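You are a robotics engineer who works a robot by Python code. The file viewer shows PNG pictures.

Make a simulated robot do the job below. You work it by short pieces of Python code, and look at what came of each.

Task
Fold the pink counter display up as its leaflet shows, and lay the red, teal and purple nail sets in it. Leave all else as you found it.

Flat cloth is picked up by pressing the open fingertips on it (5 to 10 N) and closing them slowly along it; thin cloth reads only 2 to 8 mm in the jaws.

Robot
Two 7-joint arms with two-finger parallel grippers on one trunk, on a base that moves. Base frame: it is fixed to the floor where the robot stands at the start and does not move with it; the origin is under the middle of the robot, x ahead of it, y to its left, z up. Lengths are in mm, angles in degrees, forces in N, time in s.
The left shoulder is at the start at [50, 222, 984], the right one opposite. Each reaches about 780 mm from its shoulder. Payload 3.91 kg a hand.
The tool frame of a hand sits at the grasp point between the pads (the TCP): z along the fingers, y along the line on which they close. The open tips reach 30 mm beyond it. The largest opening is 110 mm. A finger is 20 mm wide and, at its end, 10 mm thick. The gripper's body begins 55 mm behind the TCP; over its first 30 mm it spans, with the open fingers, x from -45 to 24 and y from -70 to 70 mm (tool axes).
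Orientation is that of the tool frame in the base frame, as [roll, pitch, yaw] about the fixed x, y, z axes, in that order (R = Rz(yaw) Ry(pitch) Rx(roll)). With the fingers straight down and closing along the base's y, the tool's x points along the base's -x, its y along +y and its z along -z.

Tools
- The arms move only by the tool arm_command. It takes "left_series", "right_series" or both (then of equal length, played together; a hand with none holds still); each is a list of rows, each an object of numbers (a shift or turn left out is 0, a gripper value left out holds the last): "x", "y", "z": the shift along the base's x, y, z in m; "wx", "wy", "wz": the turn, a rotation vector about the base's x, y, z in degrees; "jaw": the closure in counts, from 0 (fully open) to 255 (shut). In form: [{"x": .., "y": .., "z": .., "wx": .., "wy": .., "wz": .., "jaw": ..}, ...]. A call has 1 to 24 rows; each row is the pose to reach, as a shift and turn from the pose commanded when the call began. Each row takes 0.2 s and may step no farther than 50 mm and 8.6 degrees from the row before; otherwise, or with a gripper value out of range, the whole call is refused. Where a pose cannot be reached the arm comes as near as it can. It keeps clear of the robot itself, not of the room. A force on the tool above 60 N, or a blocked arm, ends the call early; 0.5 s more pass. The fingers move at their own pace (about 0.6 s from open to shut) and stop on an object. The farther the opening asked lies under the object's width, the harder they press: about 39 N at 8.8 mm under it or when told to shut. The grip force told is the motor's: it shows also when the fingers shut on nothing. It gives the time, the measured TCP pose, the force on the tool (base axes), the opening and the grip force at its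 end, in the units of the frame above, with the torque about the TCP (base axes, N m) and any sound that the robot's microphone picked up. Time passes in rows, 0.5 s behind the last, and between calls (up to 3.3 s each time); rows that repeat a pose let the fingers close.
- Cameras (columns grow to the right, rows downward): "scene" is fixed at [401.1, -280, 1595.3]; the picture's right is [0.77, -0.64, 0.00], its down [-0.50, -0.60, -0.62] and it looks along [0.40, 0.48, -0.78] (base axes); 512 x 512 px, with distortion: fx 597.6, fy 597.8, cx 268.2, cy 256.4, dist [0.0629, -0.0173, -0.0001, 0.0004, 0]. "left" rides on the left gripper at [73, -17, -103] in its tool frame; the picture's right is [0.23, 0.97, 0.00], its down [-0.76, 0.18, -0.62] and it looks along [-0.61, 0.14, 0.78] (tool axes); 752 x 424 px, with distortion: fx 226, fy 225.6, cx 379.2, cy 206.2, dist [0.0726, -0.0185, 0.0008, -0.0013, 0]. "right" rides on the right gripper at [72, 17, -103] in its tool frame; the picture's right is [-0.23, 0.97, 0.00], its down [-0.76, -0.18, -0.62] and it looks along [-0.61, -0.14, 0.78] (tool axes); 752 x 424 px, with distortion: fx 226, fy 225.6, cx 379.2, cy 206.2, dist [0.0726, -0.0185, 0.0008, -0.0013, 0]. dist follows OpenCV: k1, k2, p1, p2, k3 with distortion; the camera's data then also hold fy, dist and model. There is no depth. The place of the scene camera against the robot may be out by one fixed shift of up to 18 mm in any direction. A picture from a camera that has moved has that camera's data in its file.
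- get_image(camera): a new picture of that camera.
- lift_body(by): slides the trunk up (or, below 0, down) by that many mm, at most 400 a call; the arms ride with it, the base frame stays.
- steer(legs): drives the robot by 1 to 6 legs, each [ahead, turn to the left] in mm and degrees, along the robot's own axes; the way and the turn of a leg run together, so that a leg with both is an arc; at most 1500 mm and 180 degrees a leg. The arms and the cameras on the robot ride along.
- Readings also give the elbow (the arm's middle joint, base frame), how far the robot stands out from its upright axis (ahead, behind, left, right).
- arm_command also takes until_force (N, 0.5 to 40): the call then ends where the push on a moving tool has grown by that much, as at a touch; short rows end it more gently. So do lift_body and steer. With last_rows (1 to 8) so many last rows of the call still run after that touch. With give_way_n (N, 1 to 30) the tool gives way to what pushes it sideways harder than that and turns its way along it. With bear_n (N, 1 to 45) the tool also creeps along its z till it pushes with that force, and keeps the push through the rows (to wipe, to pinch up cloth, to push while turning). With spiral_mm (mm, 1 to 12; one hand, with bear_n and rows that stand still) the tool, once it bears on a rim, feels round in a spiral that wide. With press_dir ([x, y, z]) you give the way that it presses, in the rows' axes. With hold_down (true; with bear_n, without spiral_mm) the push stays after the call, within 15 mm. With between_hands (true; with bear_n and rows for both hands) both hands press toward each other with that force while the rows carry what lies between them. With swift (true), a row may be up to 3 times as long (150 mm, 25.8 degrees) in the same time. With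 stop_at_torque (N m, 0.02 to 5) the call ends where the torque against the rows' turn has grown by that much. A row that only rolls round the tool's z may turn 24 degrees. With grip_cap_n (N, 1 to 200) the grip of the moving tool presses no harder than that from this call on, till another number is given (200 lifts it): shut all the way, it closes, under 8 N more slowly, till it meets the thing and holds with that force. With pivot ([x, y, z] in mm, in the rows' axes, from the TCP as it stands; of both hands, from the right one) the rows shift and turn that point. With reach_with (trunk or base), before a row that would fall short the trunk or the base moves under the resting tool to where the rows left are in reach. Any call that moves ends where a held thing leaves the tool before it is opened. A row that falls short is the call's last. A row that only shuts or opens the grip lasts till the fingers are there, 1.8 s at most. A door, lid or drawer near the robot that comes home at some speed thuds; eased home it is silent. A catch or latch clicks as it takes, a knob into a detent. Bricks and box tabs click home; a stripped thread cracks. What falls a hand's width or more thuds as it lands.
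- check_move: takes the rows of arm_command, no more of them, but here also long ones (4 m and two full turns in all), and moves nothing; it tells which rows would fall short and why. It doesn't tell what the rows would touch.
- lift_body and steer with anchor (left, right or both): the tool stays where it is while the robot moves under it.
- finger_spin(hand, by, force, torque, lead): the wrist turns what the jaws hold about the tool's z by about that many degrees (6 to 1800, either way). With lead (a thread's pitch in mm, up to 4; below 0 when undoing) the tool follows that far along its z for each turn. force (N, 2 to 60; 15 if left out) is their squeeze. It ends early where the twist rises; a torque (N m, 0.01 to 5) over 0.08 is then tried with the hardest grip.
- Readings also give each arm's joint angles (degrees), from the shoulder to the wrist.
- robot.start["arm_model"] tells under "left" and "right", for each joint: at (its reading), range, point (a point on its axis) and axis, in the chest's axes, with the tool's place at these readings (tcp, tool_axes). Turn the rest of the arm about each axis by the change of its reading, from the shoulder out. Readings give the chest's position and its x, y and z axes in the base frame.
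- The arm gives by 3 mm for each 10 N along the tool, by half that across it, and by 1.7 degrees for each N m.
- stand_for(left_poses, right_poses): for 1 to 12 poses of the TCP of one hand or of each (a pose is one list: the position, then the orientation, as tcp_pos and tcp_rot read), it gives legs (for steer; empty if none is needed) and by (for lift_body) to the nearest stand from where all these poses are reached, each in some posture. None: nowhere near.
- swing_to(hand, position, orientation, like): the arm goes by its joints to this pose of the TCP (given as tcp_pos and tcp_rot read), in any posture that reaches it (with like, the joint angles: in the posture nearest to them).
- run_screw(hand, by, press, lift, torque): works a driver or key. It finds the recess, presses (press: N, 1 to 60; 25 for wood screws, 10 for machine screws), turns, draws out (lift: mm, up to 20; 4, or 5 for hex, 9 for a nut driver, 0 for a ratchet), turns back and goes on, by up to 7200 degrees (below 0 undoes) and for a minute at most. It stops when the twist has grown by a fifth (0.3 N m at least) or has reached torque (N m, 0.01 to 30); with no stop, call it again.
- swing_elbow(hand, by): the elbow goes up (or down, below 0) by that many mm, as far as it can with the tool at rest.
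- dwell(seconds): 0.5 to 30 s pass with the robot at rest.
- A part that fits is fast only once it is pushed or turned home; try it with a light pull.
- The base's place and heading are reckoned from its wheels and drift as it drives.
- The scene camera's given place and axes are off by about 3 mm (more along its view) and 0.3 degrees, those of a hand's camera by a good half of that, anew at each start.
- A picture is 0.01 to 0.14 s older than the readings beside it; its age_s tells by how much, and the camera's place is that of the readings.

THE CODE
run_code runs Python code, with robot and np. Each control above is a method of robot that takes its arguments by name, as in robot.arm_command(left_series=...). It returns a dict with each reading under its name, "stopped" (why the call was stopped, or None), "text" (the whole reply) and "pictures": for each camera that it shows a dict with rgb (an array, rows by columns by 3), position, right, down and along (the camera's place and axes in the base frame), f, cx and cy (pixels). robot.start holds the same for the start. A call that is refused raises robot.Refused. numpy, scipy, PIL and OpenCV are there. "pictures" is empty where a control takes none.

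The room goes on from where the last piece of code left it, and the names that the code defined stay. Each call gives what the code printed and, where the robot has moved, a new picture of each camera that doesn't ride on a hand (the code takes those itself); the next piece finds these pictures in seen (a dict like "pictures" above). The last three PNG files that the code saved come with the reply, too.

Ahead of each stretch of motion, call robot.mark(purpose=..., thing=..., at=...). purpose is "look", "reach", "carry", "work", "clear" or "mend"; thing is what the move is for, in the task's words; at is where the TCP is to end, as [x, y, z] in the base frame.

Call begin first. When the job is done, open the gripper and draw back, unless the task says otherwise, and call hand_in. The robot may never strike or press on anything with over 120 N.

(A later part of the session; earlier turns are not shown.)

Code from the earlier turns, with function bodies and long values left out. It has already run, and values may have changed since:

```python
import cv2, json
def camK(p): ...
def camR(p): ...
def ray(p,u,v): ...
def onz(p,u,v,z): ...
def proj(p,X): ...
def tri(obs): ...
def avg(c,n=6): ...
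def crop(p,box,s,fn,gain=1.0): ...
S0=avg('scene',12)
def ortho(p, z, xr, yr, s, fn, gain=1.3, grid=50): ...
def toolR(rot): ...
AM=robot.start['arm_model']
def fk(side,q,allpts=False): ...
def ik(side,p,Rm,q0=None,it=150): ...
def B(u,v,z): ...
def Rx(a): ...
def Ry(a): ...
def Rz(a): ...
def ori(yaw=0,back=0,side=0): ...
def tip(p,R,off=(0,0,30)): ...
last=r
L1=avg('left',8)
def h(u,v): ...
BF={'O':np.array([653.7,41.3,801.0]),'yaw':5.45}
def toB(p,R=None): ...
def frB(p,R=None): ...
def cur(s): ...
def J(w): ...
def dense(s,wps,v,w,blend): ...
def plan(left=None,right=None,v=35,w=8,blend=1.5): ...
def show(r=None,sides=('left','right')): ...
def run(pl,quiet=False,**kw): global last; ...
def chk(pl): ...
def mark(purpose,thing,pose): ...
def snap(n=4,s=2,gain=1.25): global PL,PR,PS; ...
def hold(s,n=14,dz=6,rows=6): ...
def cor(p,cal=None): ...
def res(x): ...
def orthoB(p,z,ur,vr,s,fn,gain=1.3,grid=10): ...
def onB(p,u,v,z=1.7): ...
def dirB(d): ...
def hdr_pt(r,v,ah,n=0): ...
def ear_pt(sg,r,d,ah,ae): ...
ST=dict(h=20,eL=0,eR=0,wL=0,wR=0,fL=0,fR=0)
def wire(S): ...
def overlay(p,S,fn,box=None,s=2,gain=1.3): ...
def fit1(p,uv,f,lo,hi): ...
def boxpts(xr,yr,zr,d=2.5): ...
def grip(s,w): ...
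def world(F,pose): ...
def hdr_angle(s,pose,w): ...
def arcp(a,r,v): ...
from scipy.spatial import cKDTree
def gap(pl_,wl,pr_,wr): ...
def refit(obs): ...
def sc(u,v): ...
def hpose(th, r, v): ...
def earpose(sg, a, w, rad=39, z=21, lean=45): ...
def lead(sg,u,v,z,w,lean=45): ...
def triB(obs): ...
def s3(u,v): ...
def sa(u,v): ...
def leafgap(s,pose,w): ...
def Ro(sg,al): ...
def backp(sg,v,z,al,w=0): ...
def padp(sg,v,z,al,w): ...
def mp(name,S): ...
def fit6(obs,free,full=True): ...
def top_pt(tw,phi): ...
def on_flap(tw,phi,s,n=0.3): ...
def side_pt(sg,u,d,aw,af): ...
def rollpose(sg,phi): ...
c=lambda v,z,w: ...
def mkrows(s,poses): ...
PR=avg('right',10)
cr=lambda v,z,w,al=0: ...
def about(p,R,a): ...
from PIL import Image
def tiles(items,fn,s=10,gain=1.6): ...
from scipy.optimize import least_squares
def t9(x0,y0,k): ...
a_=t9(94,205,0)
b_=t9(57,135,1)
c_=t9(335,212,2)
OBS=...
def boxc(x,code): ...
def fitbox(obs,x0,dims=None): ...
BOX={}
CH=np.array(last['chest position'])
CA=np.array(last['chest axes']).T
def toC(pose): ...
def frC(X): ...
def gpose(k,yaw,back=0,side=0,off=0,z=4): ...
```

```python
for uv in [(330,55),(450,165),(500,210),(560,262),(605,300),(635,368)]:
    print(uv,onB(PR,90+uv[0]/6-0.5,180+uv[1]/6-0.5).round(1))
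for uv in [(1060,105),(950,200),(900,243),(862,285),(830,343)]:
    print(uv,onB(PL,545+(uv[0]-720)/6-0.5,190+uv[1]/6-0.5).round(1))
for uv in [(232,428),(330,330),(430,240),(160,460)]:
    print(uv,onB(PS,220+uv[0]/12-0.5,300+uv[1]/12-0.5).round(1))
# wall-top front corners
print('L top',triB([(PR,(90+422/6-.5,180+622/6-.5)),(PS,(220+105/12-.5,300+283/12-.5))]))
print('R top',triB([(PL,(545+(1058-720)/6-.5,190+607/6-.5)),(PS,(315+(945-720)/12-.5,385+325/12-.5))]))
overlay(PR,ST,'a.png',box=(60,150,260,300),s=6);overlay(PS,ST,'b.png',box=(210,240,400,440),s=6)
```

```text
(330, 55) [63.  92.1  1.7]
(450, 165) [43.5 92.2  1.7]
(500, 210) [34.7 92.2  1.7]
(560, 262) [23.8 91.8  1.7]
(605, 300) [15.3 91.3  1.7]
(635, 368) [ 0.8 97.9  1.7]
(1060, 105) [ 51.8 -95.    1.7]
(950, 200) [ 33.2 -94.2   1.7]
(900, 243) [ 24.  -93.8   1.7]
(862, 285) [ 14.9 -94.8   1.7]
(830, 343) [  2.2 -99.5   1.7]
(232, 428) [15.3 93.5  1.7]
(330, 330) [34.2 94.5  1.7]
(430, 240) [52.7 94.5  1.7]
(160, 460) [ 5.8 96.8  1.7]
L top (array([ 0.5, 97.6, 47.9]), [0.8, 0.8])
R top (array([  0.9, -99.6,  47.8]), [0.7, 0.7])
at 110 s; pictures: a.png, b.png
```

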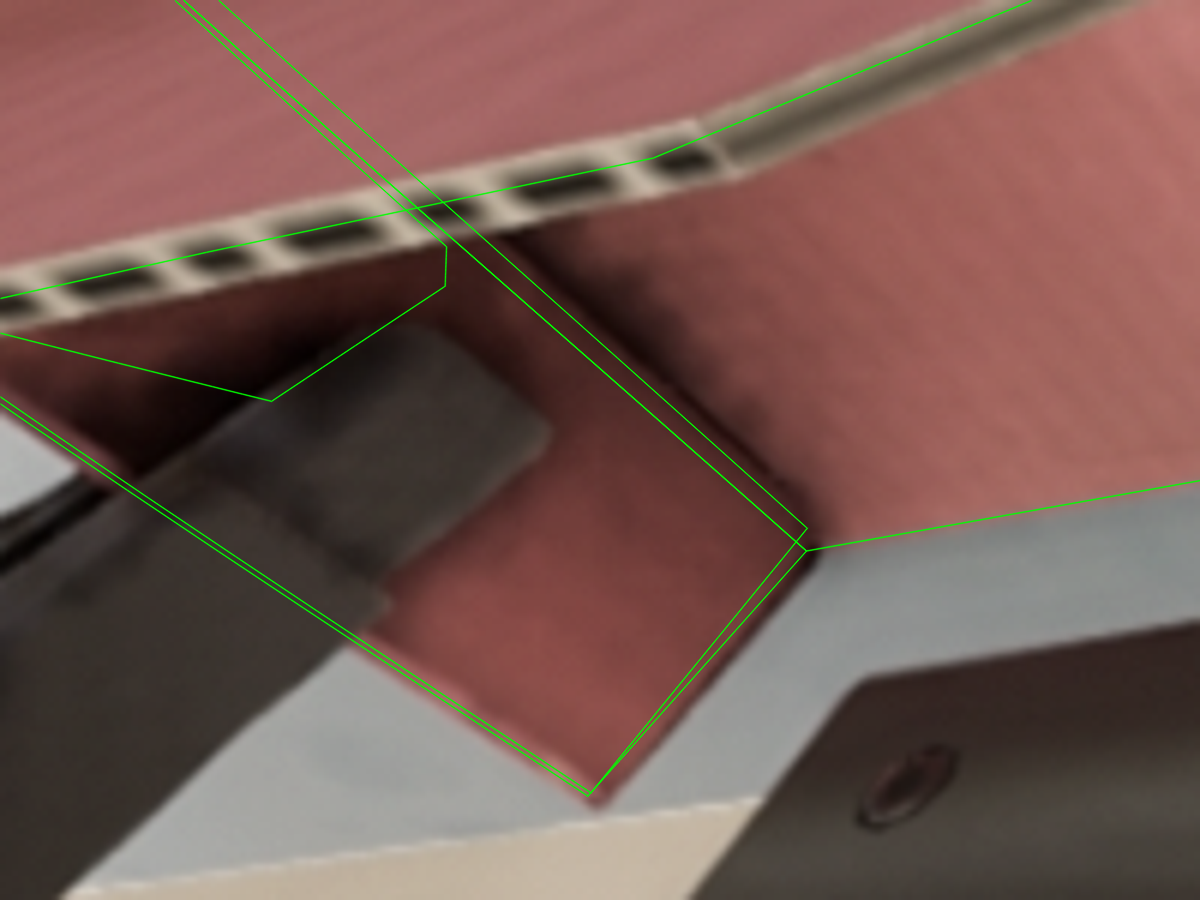

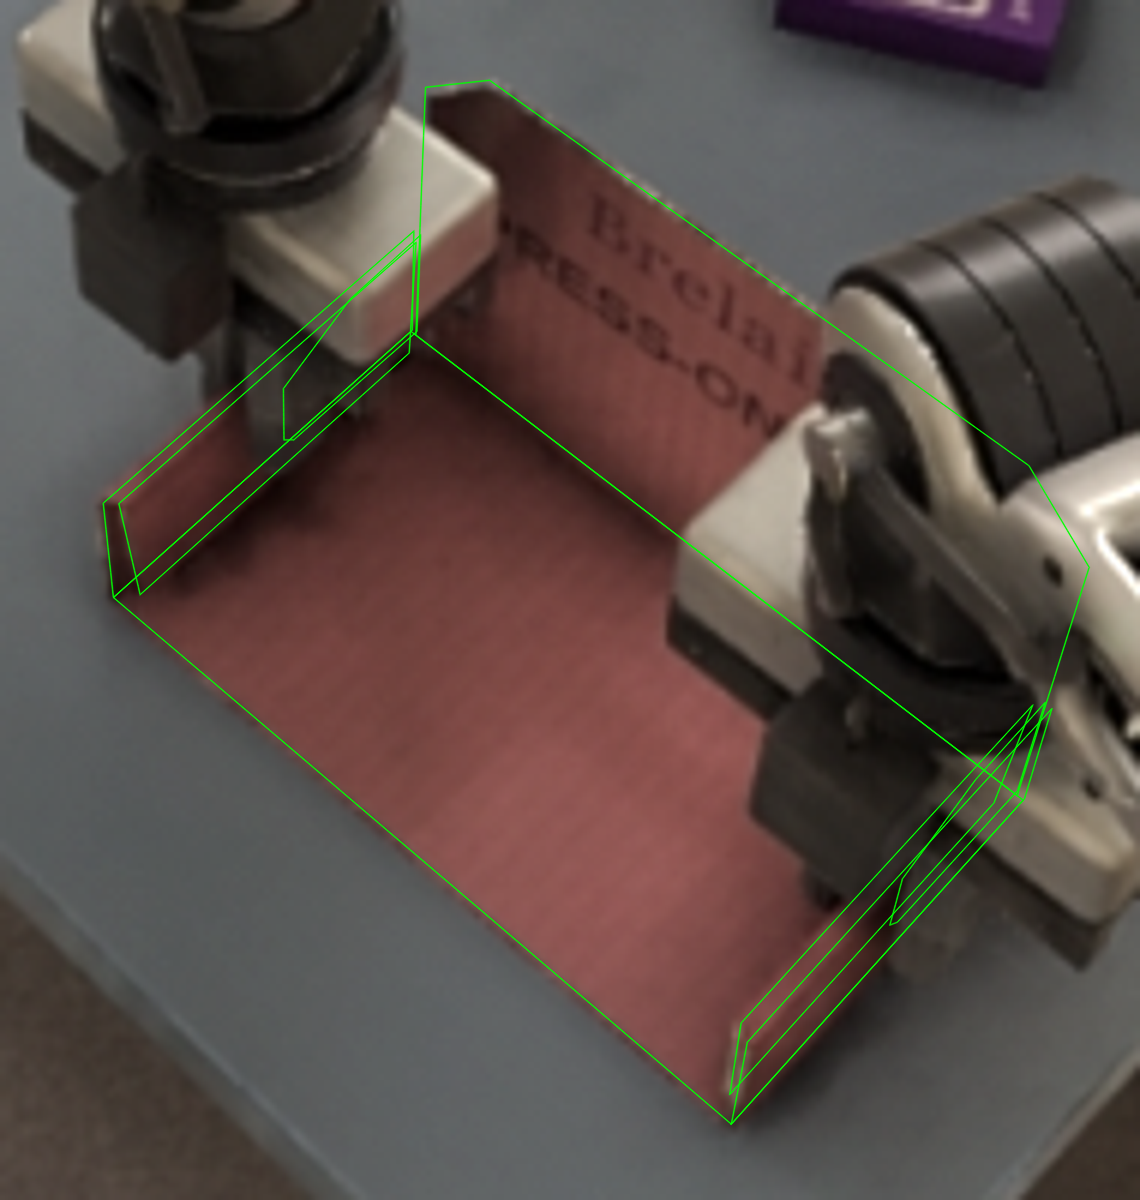

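```python
p0,R0_=cur('left')
mark('clear','pink counter display',(p0,R0_))
run({'left':[(p0,R0_,16)]})
snap(3)
tiles([(PS,(220,300,280,350)),(PR,(120,195,200,275))],'scene.png',s=10,gain=1.9)
```

```text
t 110.6 stopped: None
left tip [54.6 98.2 22. ] z [ 0.003 -0.003 -1.   ] F [-1.2  0.1  0. ] T [ 0.01 -0.    0.  ] w 15.7 g 0.1 q [ 129.   19. -124.  108.  -58.   64.   72.]
right tip [ 55.  -99.   24.7] z [ 0.     0.005 -1.   ] F [ 0.4 -0.1  0. ] T [ 0.01  0.01 -0.01] w 15.1 g 0.0 q [ 109.   41. -100.  113.  -76.   86.   69.]
  | left_mean force: [0.02, 0.44, 0.51]
  | right_mean force: [-0.12, -0.06, 0.03]
  | left joints allow a turn about the tool's z of: [250.0, -120.0]
at 111 s; pictures: scene, left.png, right.png, scene.png
```

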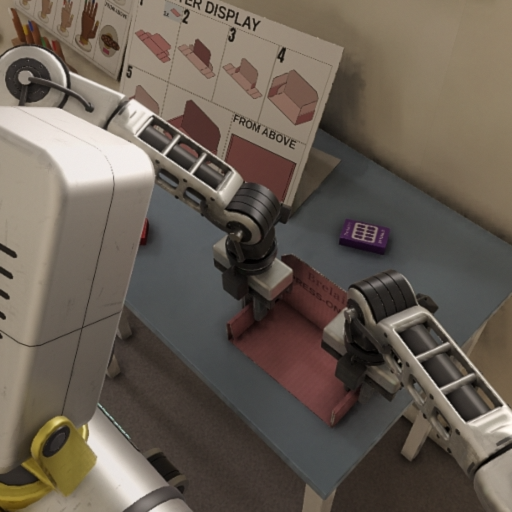

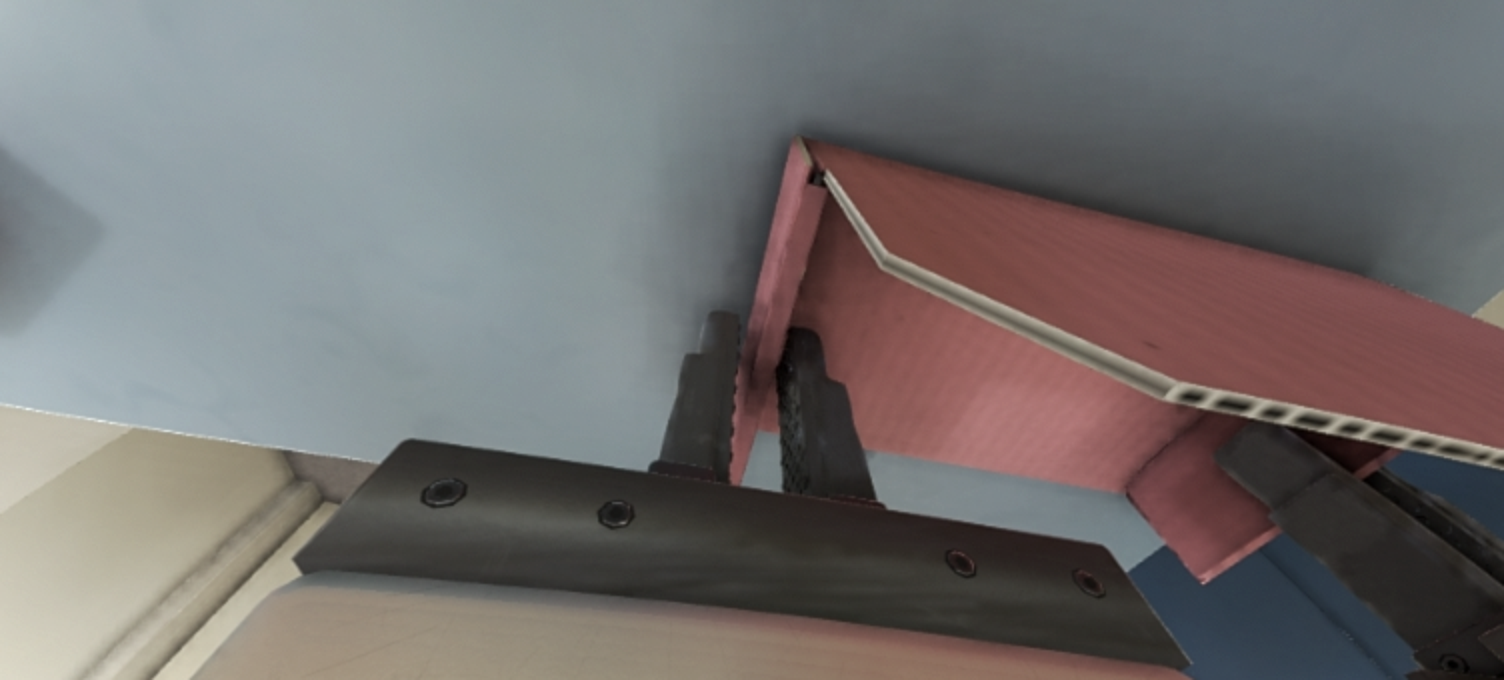

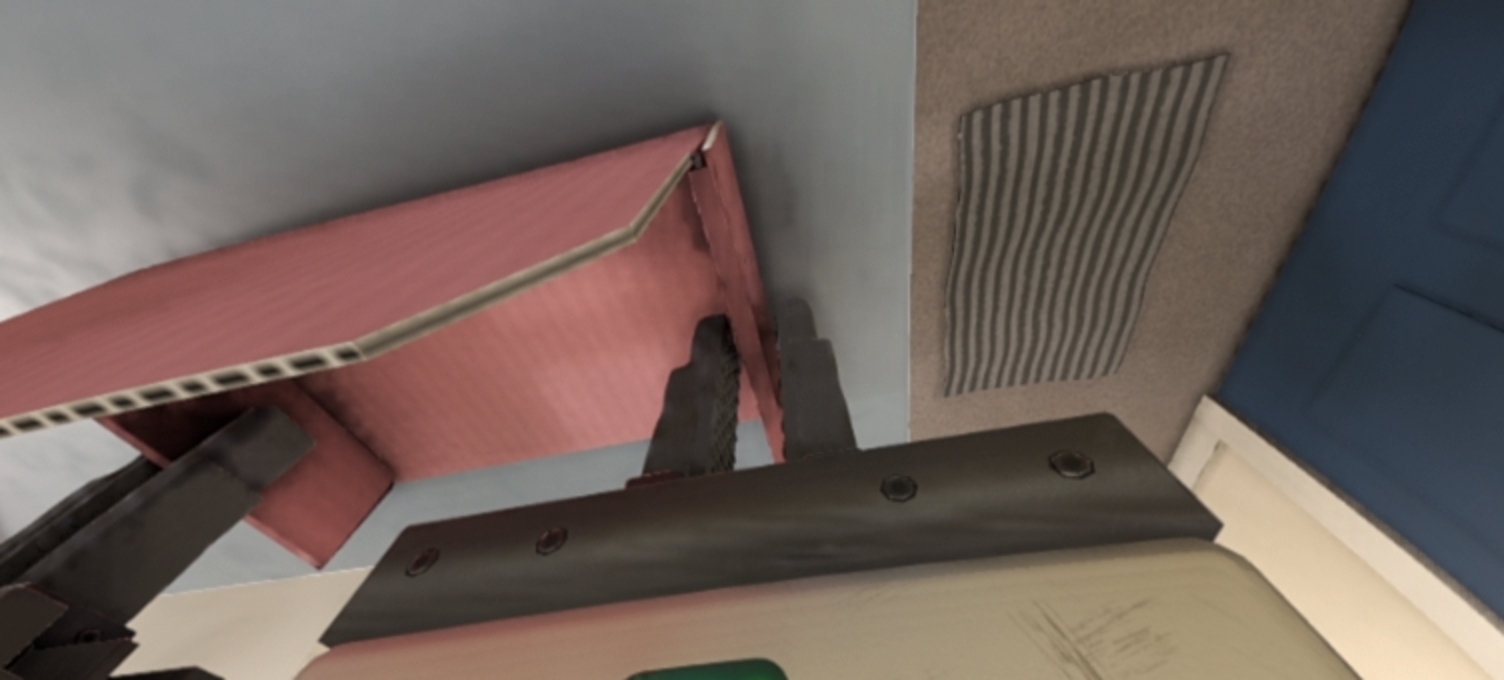

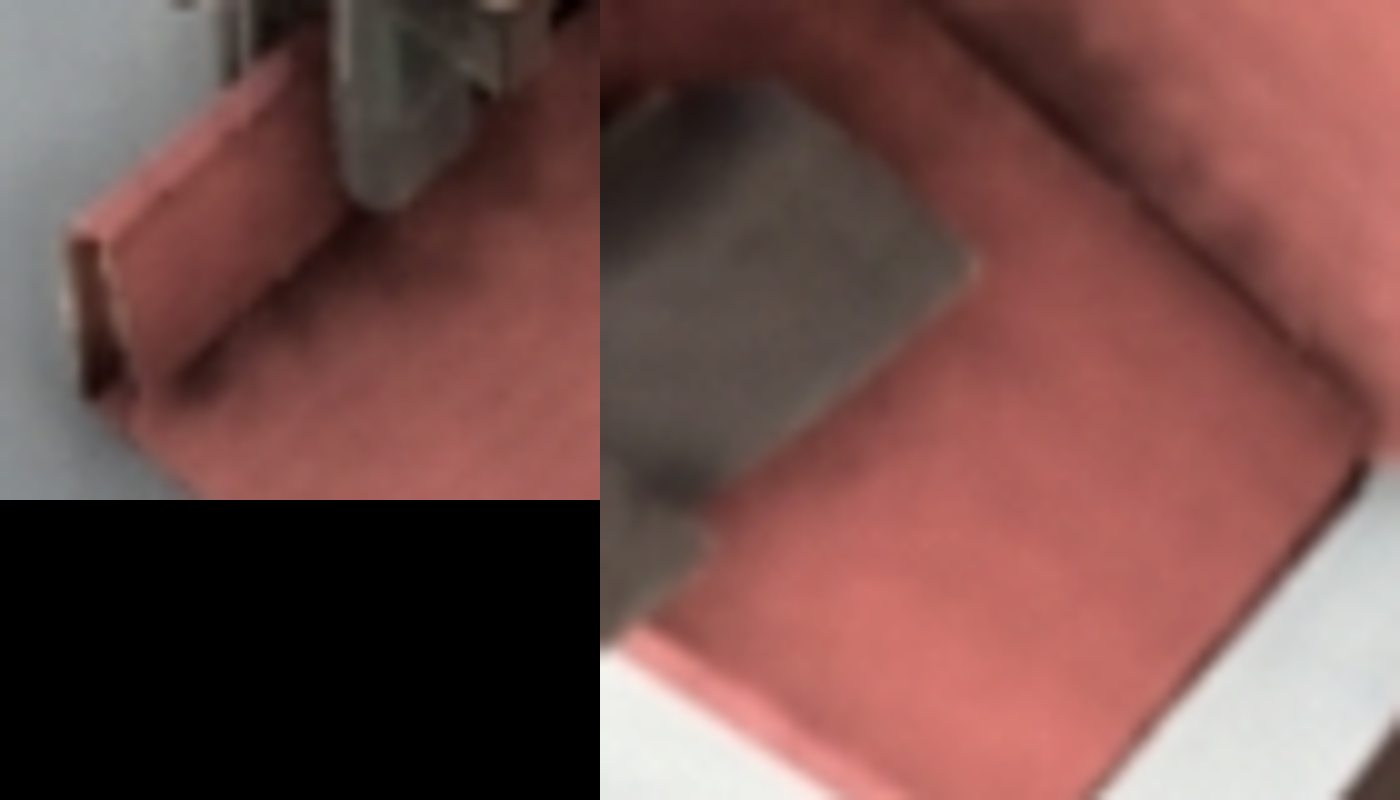

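```python
LEAN=-15
def gp(k,z=5.5,off=-1.5): return gpose(k,BOX[k][2],LEAN,0,off,z)
Lw=[(*tip((54,98.2,66),ori(180)),16,22),(*tip((40,200,85),ori(162,-6)),50,42),(*gp('red',70),68,42),(*gp('red',42),68,25)]
Rw=[(*tip((54,-99,68),ori(-180)),15,22),(*tip((30,-265,130),ori(-180)),70,35)]
pl=plan(left=Lw,right=Rw,blend=1.2);chk(pl)
for s in pl:
    for x in pl[s]: print(s,(x[0]+x[1]@[0,0,30]).round(),round(x[2]),leafgap(s,x,70) if s=='left' else '')
# neighbour things
for nm,o in (('hand stand top',[(S0,(92/2.5,150/2.5)),(L1,h(1478,528))]),('stand base near corner',[(S0,(125/2.5,305/2.5)),(L1,h(1336,395))]),('stand base right corner',[(S0,(193/2.5,268/2.5)),(L1,h(1268,447))])): print(nm,triB(o))
```

```text
rows 12 every row is in reach
left [55. 98. 30.] 16 160.1
left [54. 98. 50.] 16 169.4
left [ 53. 108.  67.] 19 176.3
left [ 48. 145.  75.] 32 179.3
left [ 42. 183.  82.] 44 187.4
left [ 38. 221.  83.] 52 184.8
left [ 35. 258.  80.] 56 178.2
left [ 32. 297.  77.] 60 171.8
left [ 29. 335.  74.] 64 166.1
left [ 25. 371.  70.] 67 160.9
left [ 25. 379.  51.] 68 152.6
left [ 25. 379.  42.] 68 149.7
right [ 55. -99.  28.] 15 
right [ 55. -99.  42.] 15 
right [ 54. -99.  57.] 15 
right [  53. -106.   70.] 17 
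right [  50. -128.   79.] 25 
right [  47. -150.   87.] 32 
right [  43. -172.   95.] 39 
right [  40. -195.  104.] 47 
right [  37. -217.  112.] 54 
right [  34. -239.  120.] 62 
right [  31. -260.  128.] 68 
right [  30. -265.  130.] 70 
hand stand top (array([134.5, 743.8, 122.2]), [0.3, 0.3])
stand base near corner (array([103. , 712.2,  11.3]), [0.8, 0.8])
stand base right corner (array([169.3, 716.9,   6.8]), [1.9, 1.9])
at 111 s; pictures: scene
```

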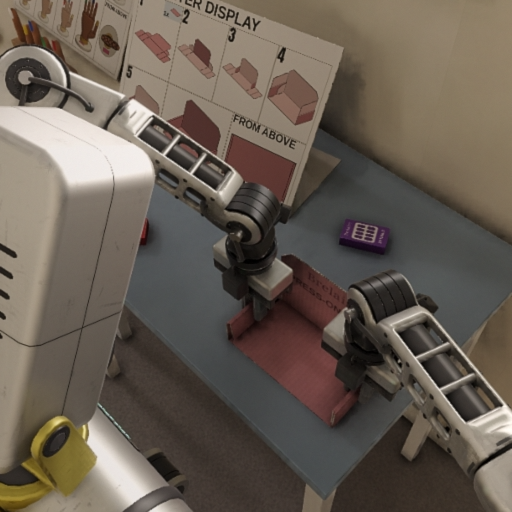

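```python
Lw=[(*tip((54,98.2,74),ori(180)),16,22),(*tip((40,200,88),ori(162,-6)),50,42),(*gp('red',70),68,42),(*gp('red',42),68,25)]
Rw=[(*tip((54,-99,74),ori(-180)),15,22),(*tip((30,-265,130),ori(-180)),70,35)]
pl=plan(left=Lw,right=Rw,blend=1.2)
mark('reach','red nail set',gp('red'))
run(pl);snap(3)
def boxov(p_,xs,fn,box=None,s=2,gain=1.3,z0=0):
    box=box or ((0,0,752,340) if 'side' in p_ else (140,180,460,480))
    crop(p_,box,s,fn,gain);im=np.array(Image.open(fn));q=cor(p_)
    for x in xs:
        poly=[boxc(x,(a,b,1))+[0,0,z0] for a,b in ((1,1),(1,-1),(-1,-1),(-1,1))]
        for a,b in zip(poly,poly[1:]+poly[:1]):
            X=np.array([toB(a+(b-a)*t) for t in np.linspace(0,1,8)]);Xc=(X-q['position'])@camR(q).T
            ok=(Xc[:,2]>5)&((Xc[:,0]**2+Xc[:,1]**2)<4.5*Xc[:,2]**2)
            if ok.sum()>1: cv2.polylines(im,[((proj(q,X[ok])+0.5-box[:2])*s*16).astype(np.int32)],False,(255,255,0),1,cv2.LINE_AA,4)
    Image.fromarray(im).save(fn)
boxov(PL,BOX.values(),'left.png')
```

```text
t 113.6 stopped: None
left tip [ 25.2 379.5  38.1] z [ 0.177 -0.186 -0.966] F [-0.2 -1.2  0. ] T [ 0.03 -0.02  0.03] w 66.5 g 0.1 q [ 138.   91. -124.  124.  -80.   88.  -11.]
right tip [  30.8 -265.5  123.1] z [-0.009 -0.002 -1.   ] F [-0.  -0.3  0.7] T [ 0.01 -0.   -0.02] w 70.4 g 0.0 q [119.  66. -94. 110. -70. 108.  44.]
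  | left joints allow a turn about the tool's z of: [160.0, -180.0]
  | right joints allow a turn about the tool's z of: [130.0, -220.0]
at 114 s; pictures: scene, right.png, scene.png, left.png
```

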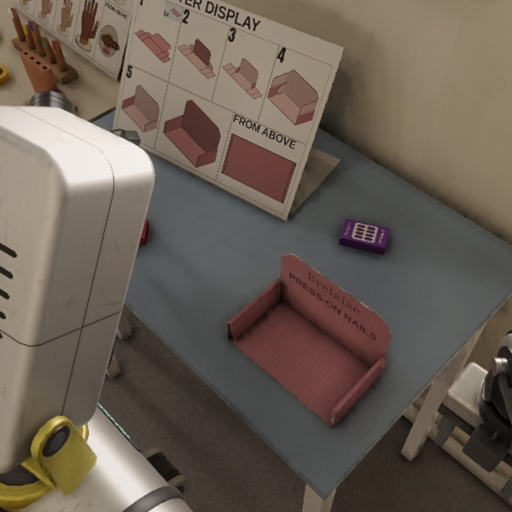

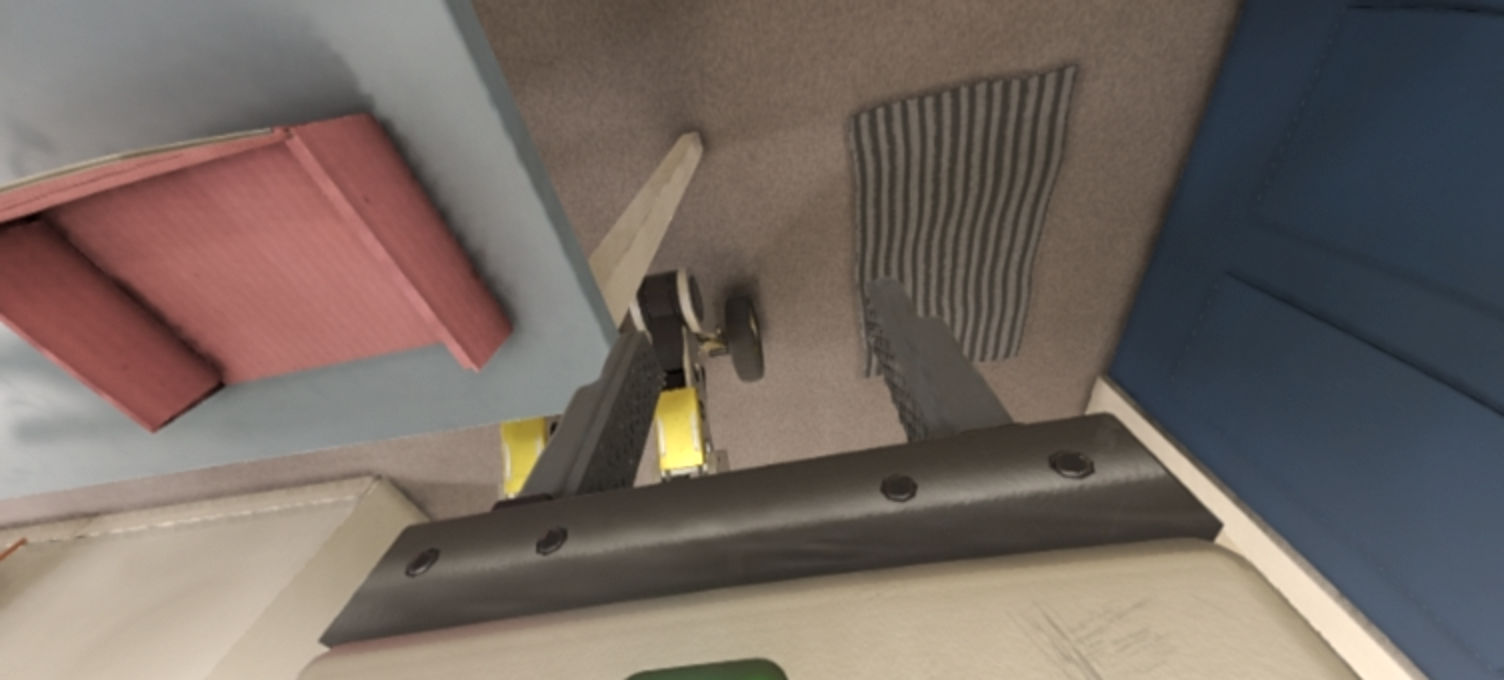

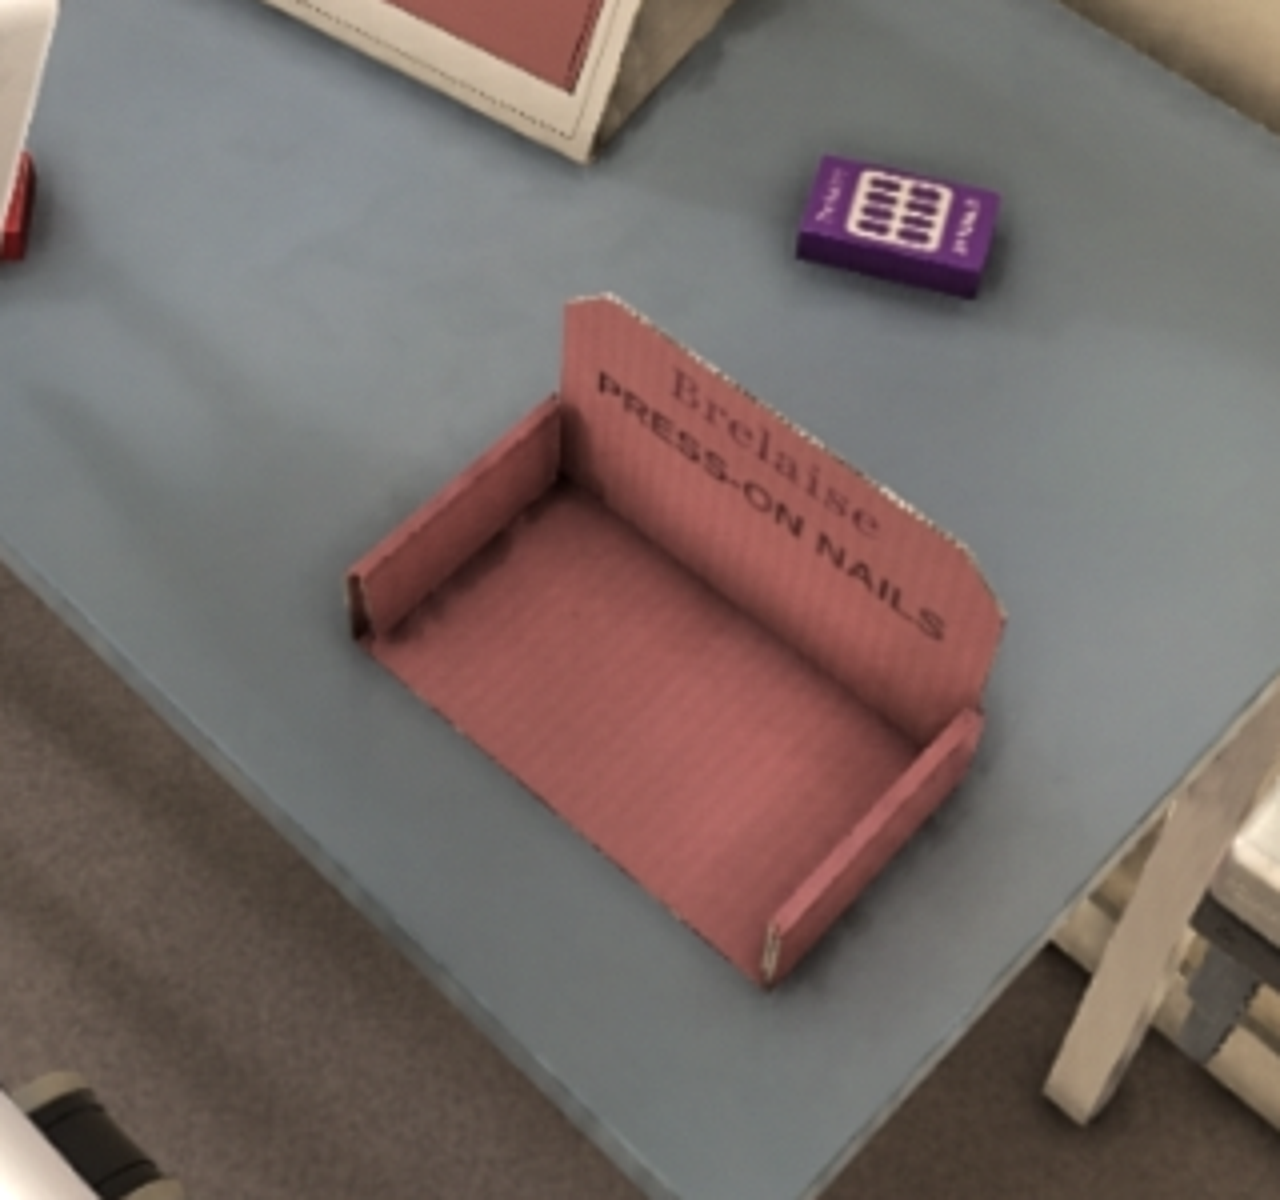

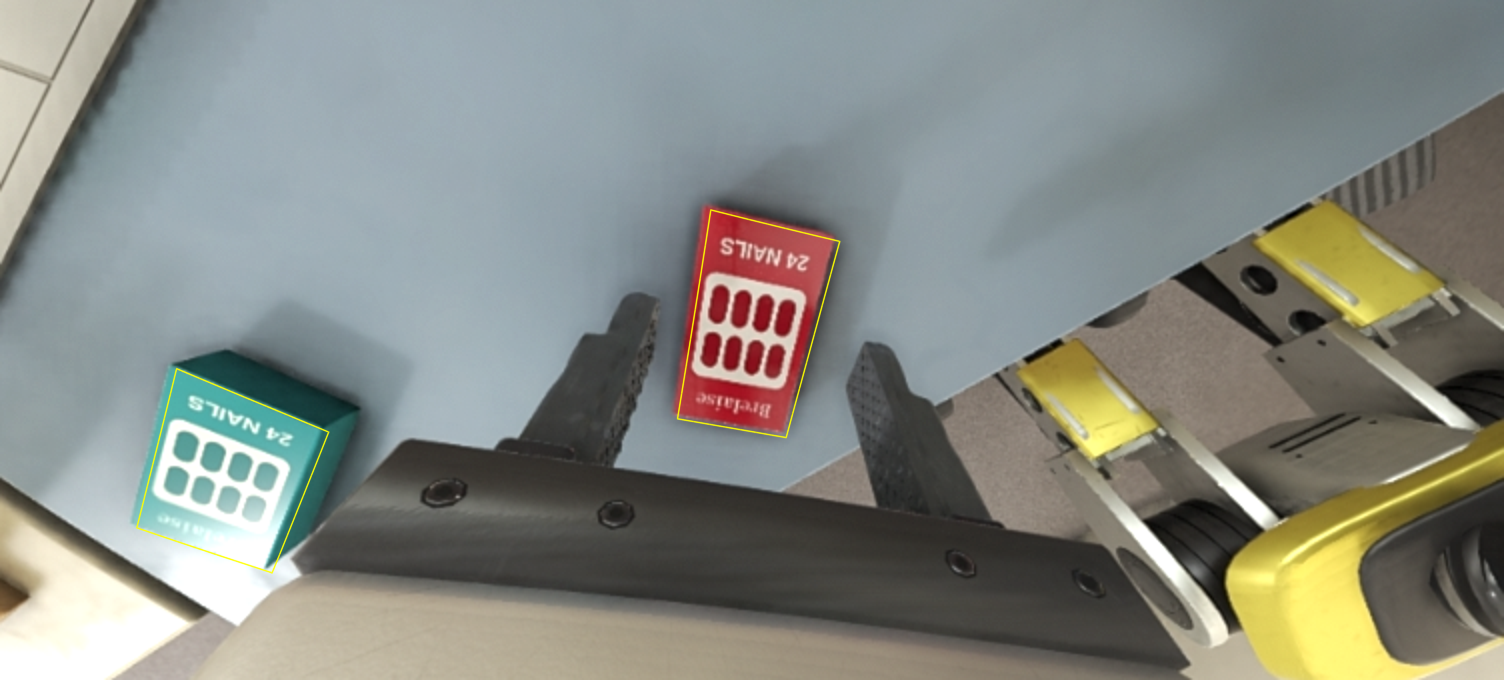

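```python
r_=robot.get_image(camera='left');print(r_['text'][:900]);print(r_.keys())
print(last['chest position'],last['left_tcp_pos'])
P_,R_=PL['tcp'];print(R_.T@(np.array(PL['position'])-P_))
P_,R_=PR['tcp'];print(R_.T@(np.array(PR['position'])-P_))
for k,o in (('red',[((-1,-1,1),h(706,207)),((-1,1,1),h(838,238)),((1,1,1),h(786,435)),((1,-1,1),h(675,416))]),('teal',[((-1,-1,1),h(172,365)),((-1,1,1),h(324,429)),((1,1,1),h(268,570)),((1,-1,1),h(132,525))])):
    x,e=fitbox([(PL,*a) for a in o],BOX[k],dims=np.array([77.5,45.5,19]));print(k,x.round(1),e,BOX[k].round(1));BOX[k]=x
L5,R5,S5=PL,PR,PS
```

```text
taken
dict_keys(['stopped', 'text', 'taken', 'pictures'])
[320.5, 16.4, 985.0] [629.1, 395.7, 868.1]
[  72.70894558  -15.59417193 -103.76705177]
[  71.44772843   16.84043635 -104.49823829]
red [ 24.4 380.3 133.9  77.6  45.7  19.1] 0.2987642411441189 [ 23.6 380.3 133.4  77.9  45.3  19.6]
teal [ 90.8 575.5 112.1  77.4  45.5  18.9] 0.18014224483659888 [ 89.6 575.7 112.2  77.1  45.6  18.6]
at 114 s; pictures: none, as the robot has not moved
```

```python
g=gp('red',6.0)
mark('reach','red nail set',g)
pl=plan(left=[(*g,60,16)],blend=0.8)
pl['left'].append((*g,0))
run(pl,grip_cap_n=18,quiet=True);show(sides=('left',))
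snap(2);boxov(PL,BOX.values(),'left.png')
```

```text
t 115.9 stopped: None
left tip [ 24.9 380.4   5.4] z [ 0.179 -0.182 -0.967] F [-0.5  0.3 -0.5] T [0.01 0.03 0.01] w 44.4 g 17.9 q [ 134.   92. -126.  125.  -84.   83.  -12.]
  | left joints allow a turn about the tool's z of: [160.0, -180.0]
at 116 s; pictures: scene, right.png, scene.png, left.png
```

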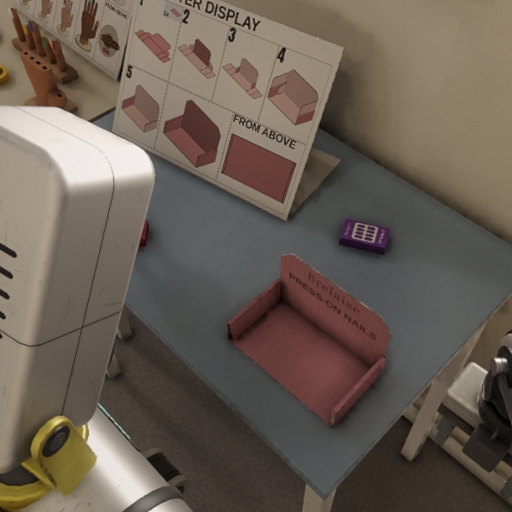

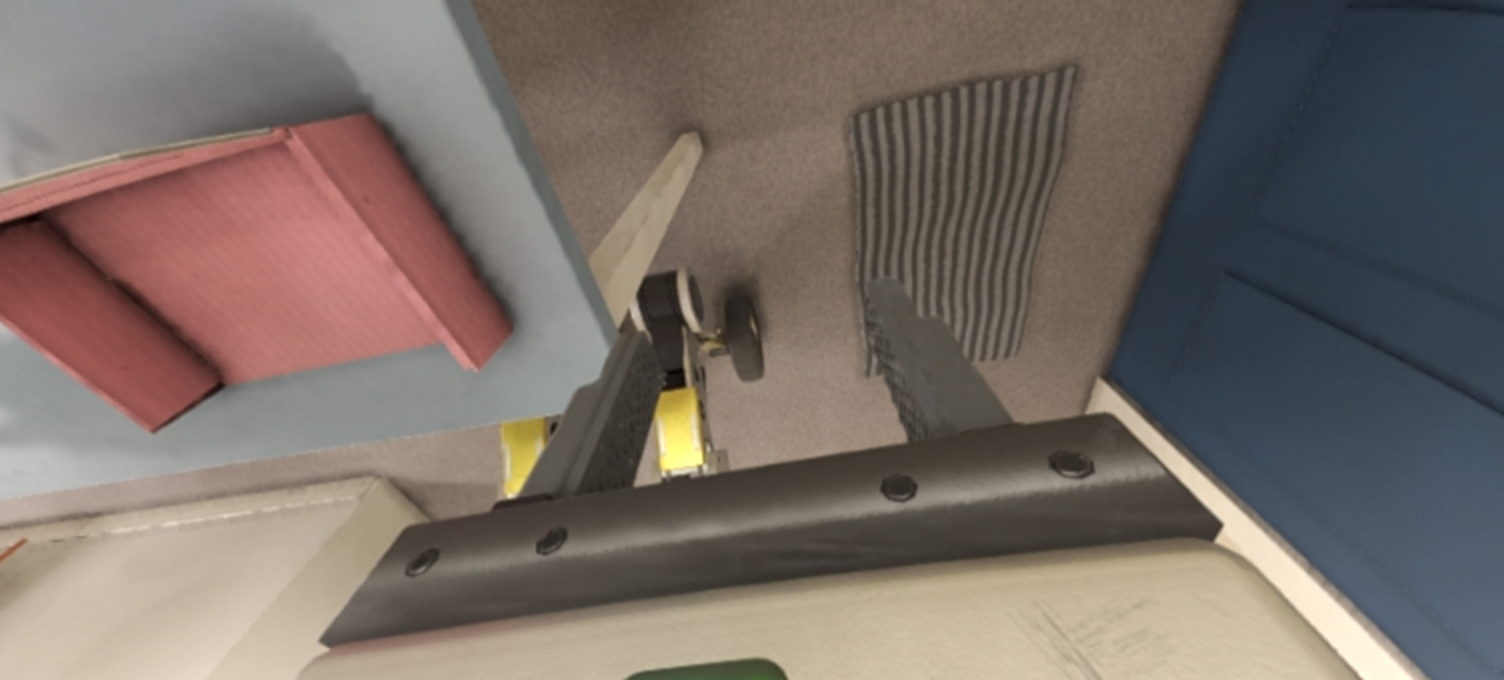

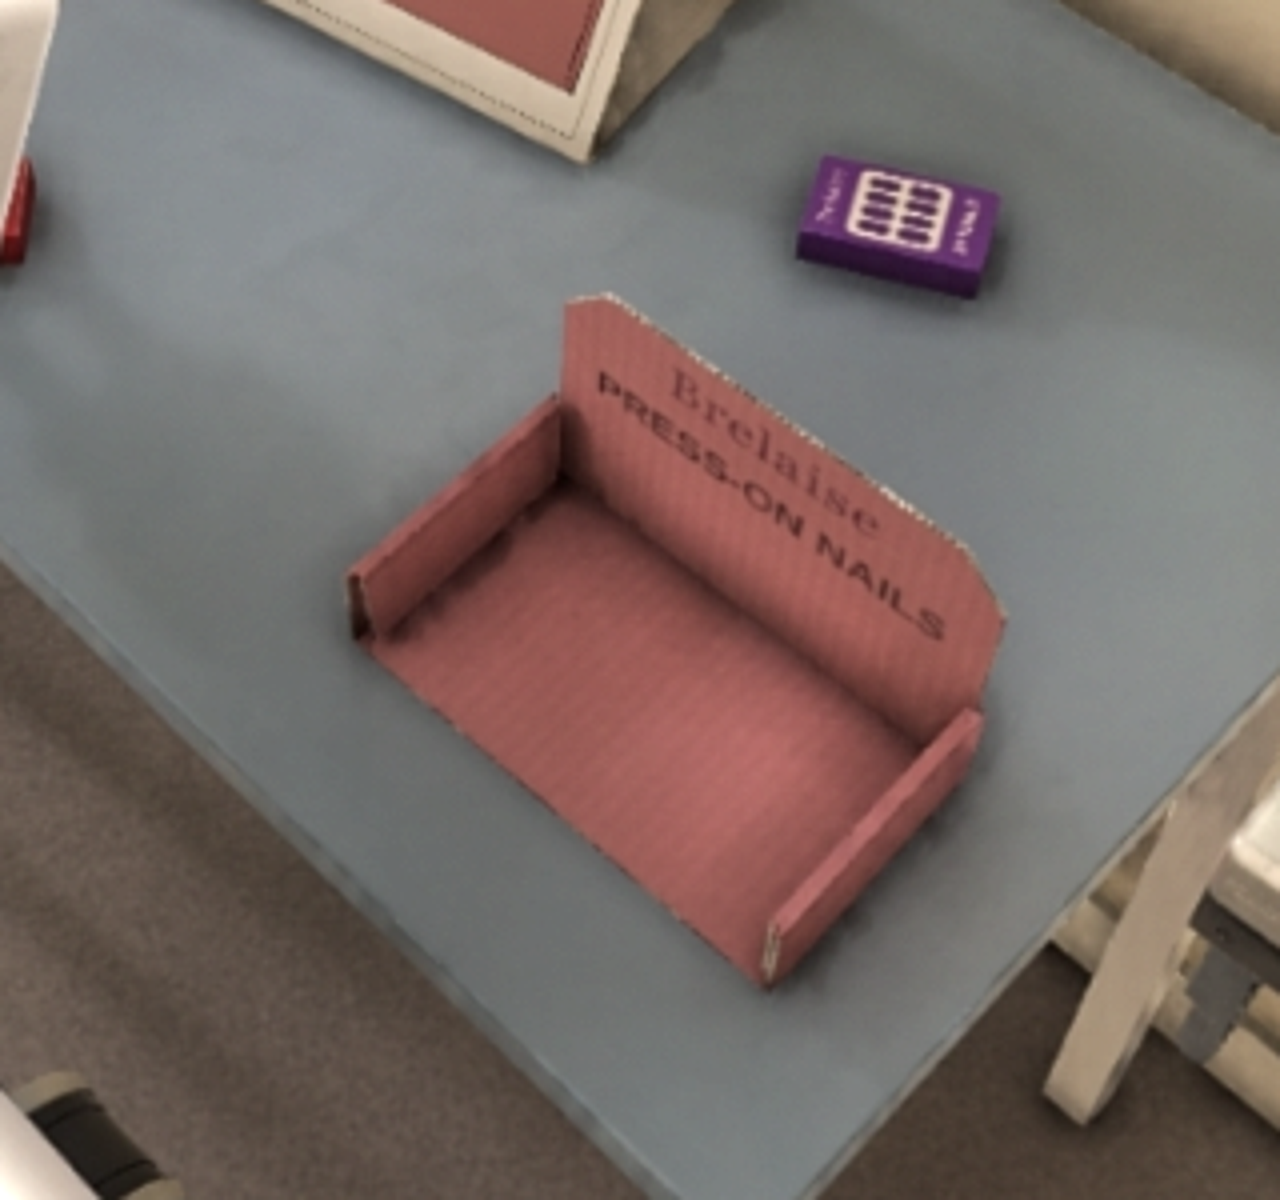

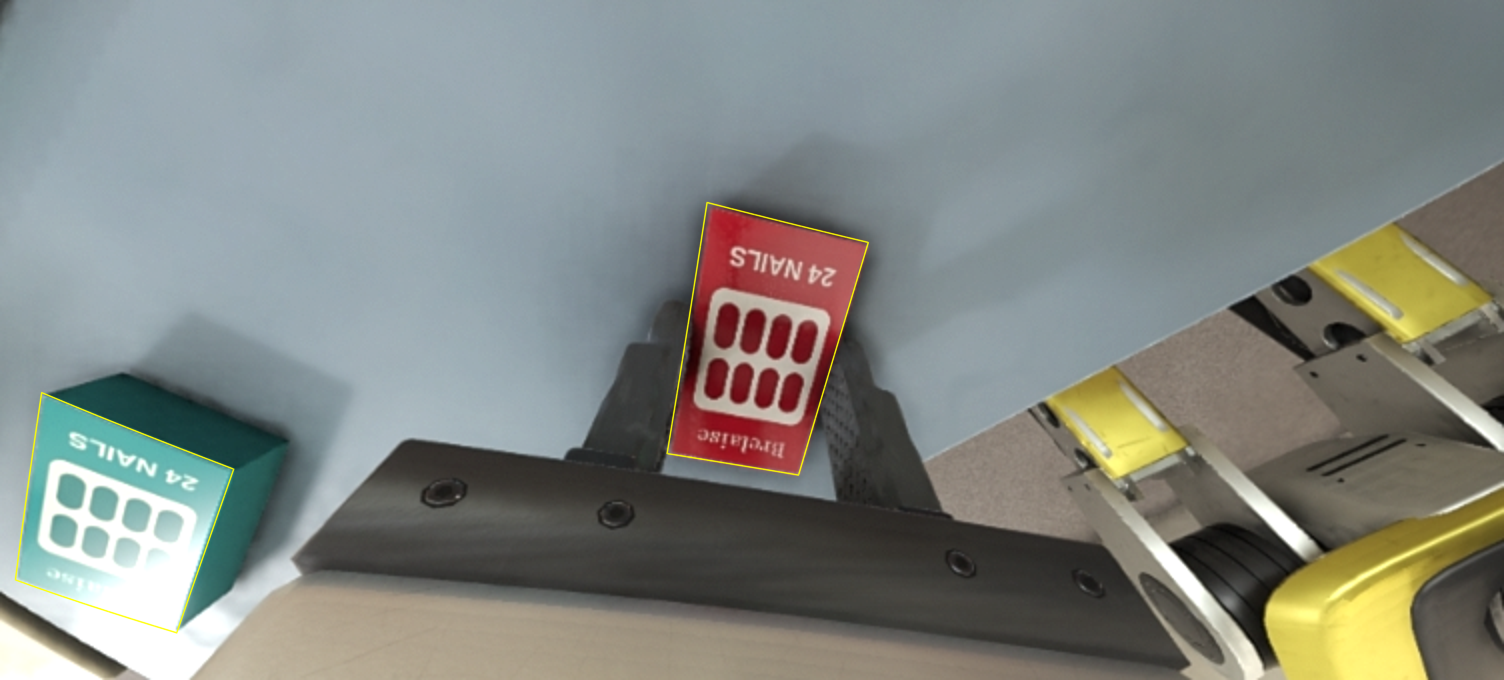

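```python
HDRP=boxpts((110,113),(-99,99),(0,125),2);WALP=np.vstack([boxpts((0,112),(94.5,101.5),(0,48),1.5),boxpts((0,112),(-102.5,-95),(0,48),1.5)])
TH,TW=cKDTree(HDRP),cKDTree(WALP)
def inhand(k):
    p0,R0_=cur('left');x=BOX[k]
    return R0_.T@(np.array([x[0],x[1],0])-p0),R0_.T@Rz(x[2])
def setpose(u,v,z,yaw=180):
    Rt=Rz(yaw)@HELD[1].T;return np.array([u,v,z],float)-Rt@HELD[0],Rt
SETP=boxpts((-39,39),(-22.8,22.8),(0,19),3)
def gaps(pl,w=45,held=True,s='left'):
    for x in pl[s]:
        X=np.vstack(list(world(grip(s,w if held or x[2] is None else x[2]),x).values()))
        if held: X=np.vstack([X,(SETP@HELD[1].T+HELD[0])@x[1].T+x[0]])
        print((x[0]+x[1]@[0,0,30]).round(1),'hdr',TH.query(X)[0].min().round(1),'wall',TW.query(X)[0].min().round(1),'leaf',leafgap(s,x,w))
HELD=inhand('red')
x=BOX['red']
pl=plan(left=[(*setpose(x[0]+1,x[1]-8,30,x[2]),None,22),(*setpose(42,180,78,168),None,42),(*setpose(54,51,75,180),None,36),(*setpose(55,51,28,180),None,20)],blend=1.3)
chk(pl);gaps(pl);gaps({'left':[(*setpose(55,51,2),None)]},w=49)
```

```text
rows 14 every row is in reach
[ 25.2 378.4  12.8] hdr 232.3 wall 232.9 leaf 153.6
[ 26.  371.2  32.4] hdr 228.8 wall 225.8 leaf 157.1
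[ 29.  337.9  44. ] hdr 203.1 wall 193.8 leaf 163.2
[ 32.4 300.1  53.4] hdr 170.6 wall 157.9 leaf 170.2
[ 35.7 261.3  63.1] hdr 133.9 wall 122.2 leaf 178.1
[ 38.9 223.5  72.6] hdr 99.2 wall 89.2 leaf 186.5
[ 42.  185.   81.7] hdr 65.2 wall 59.4 leaf 195.5
[ 45.2 149.9  82.7] hdr 37.3 wall 35.1 leaf 199.4
[ 48.3 116.3  81.9] hdr 24.4 wall 28.5 leaf 203.6
[51.5 81.9 81.1] hdr 18.9 wall 27.7 leaf 213.0
[54.1 53.5 77.5] hdr 17.1 wall 28.3 leaf 223.2
[54.7 51.4 59.1] hdr 16.6 wall 13.7 leaf 218.0
[55.1 51.4 40.3] hdr 16.1 wall 10.6 leaf 213.1
[55.3 51.4 33.4] hdr 16.0 wall 6.7 leaf 211.7
[55.3 51.4  7.4] hdr 16.0 wall 3.2 leaf 207.8
at 116 s; pictures: scene
```

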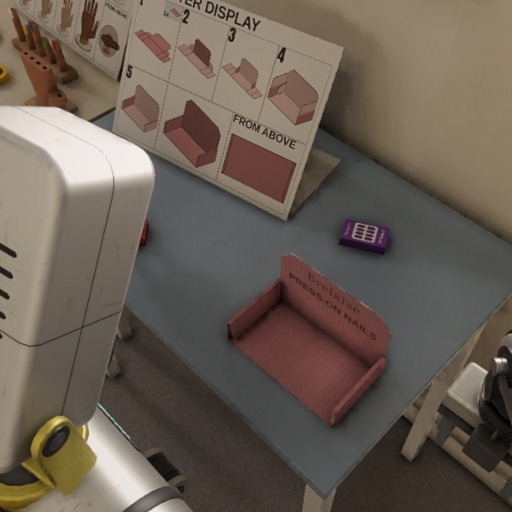

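```python
mark('carry','red nail set',setpose(55,51,2))
run(pl,quiet=True);show(sides=('left',))
snap(2);overlay(PL,ST,'left.png')
```

```text
t 119.3 stopped: None
left tip [53.  49.1 33.6] z [ 0.261 -0.002 -0.965] F [-0.4  1.  -0.3] T [ 0.04 -0.01 -0.01] w 44.5 g 17.2 q [ 126.   14. -114.  113.  -77.   66.   93.]
  | left joints allow a turn about the tool's z of: [260.0, -110.0]
at 119 s; pictures: scene, right.png, scene.png, left.png
```

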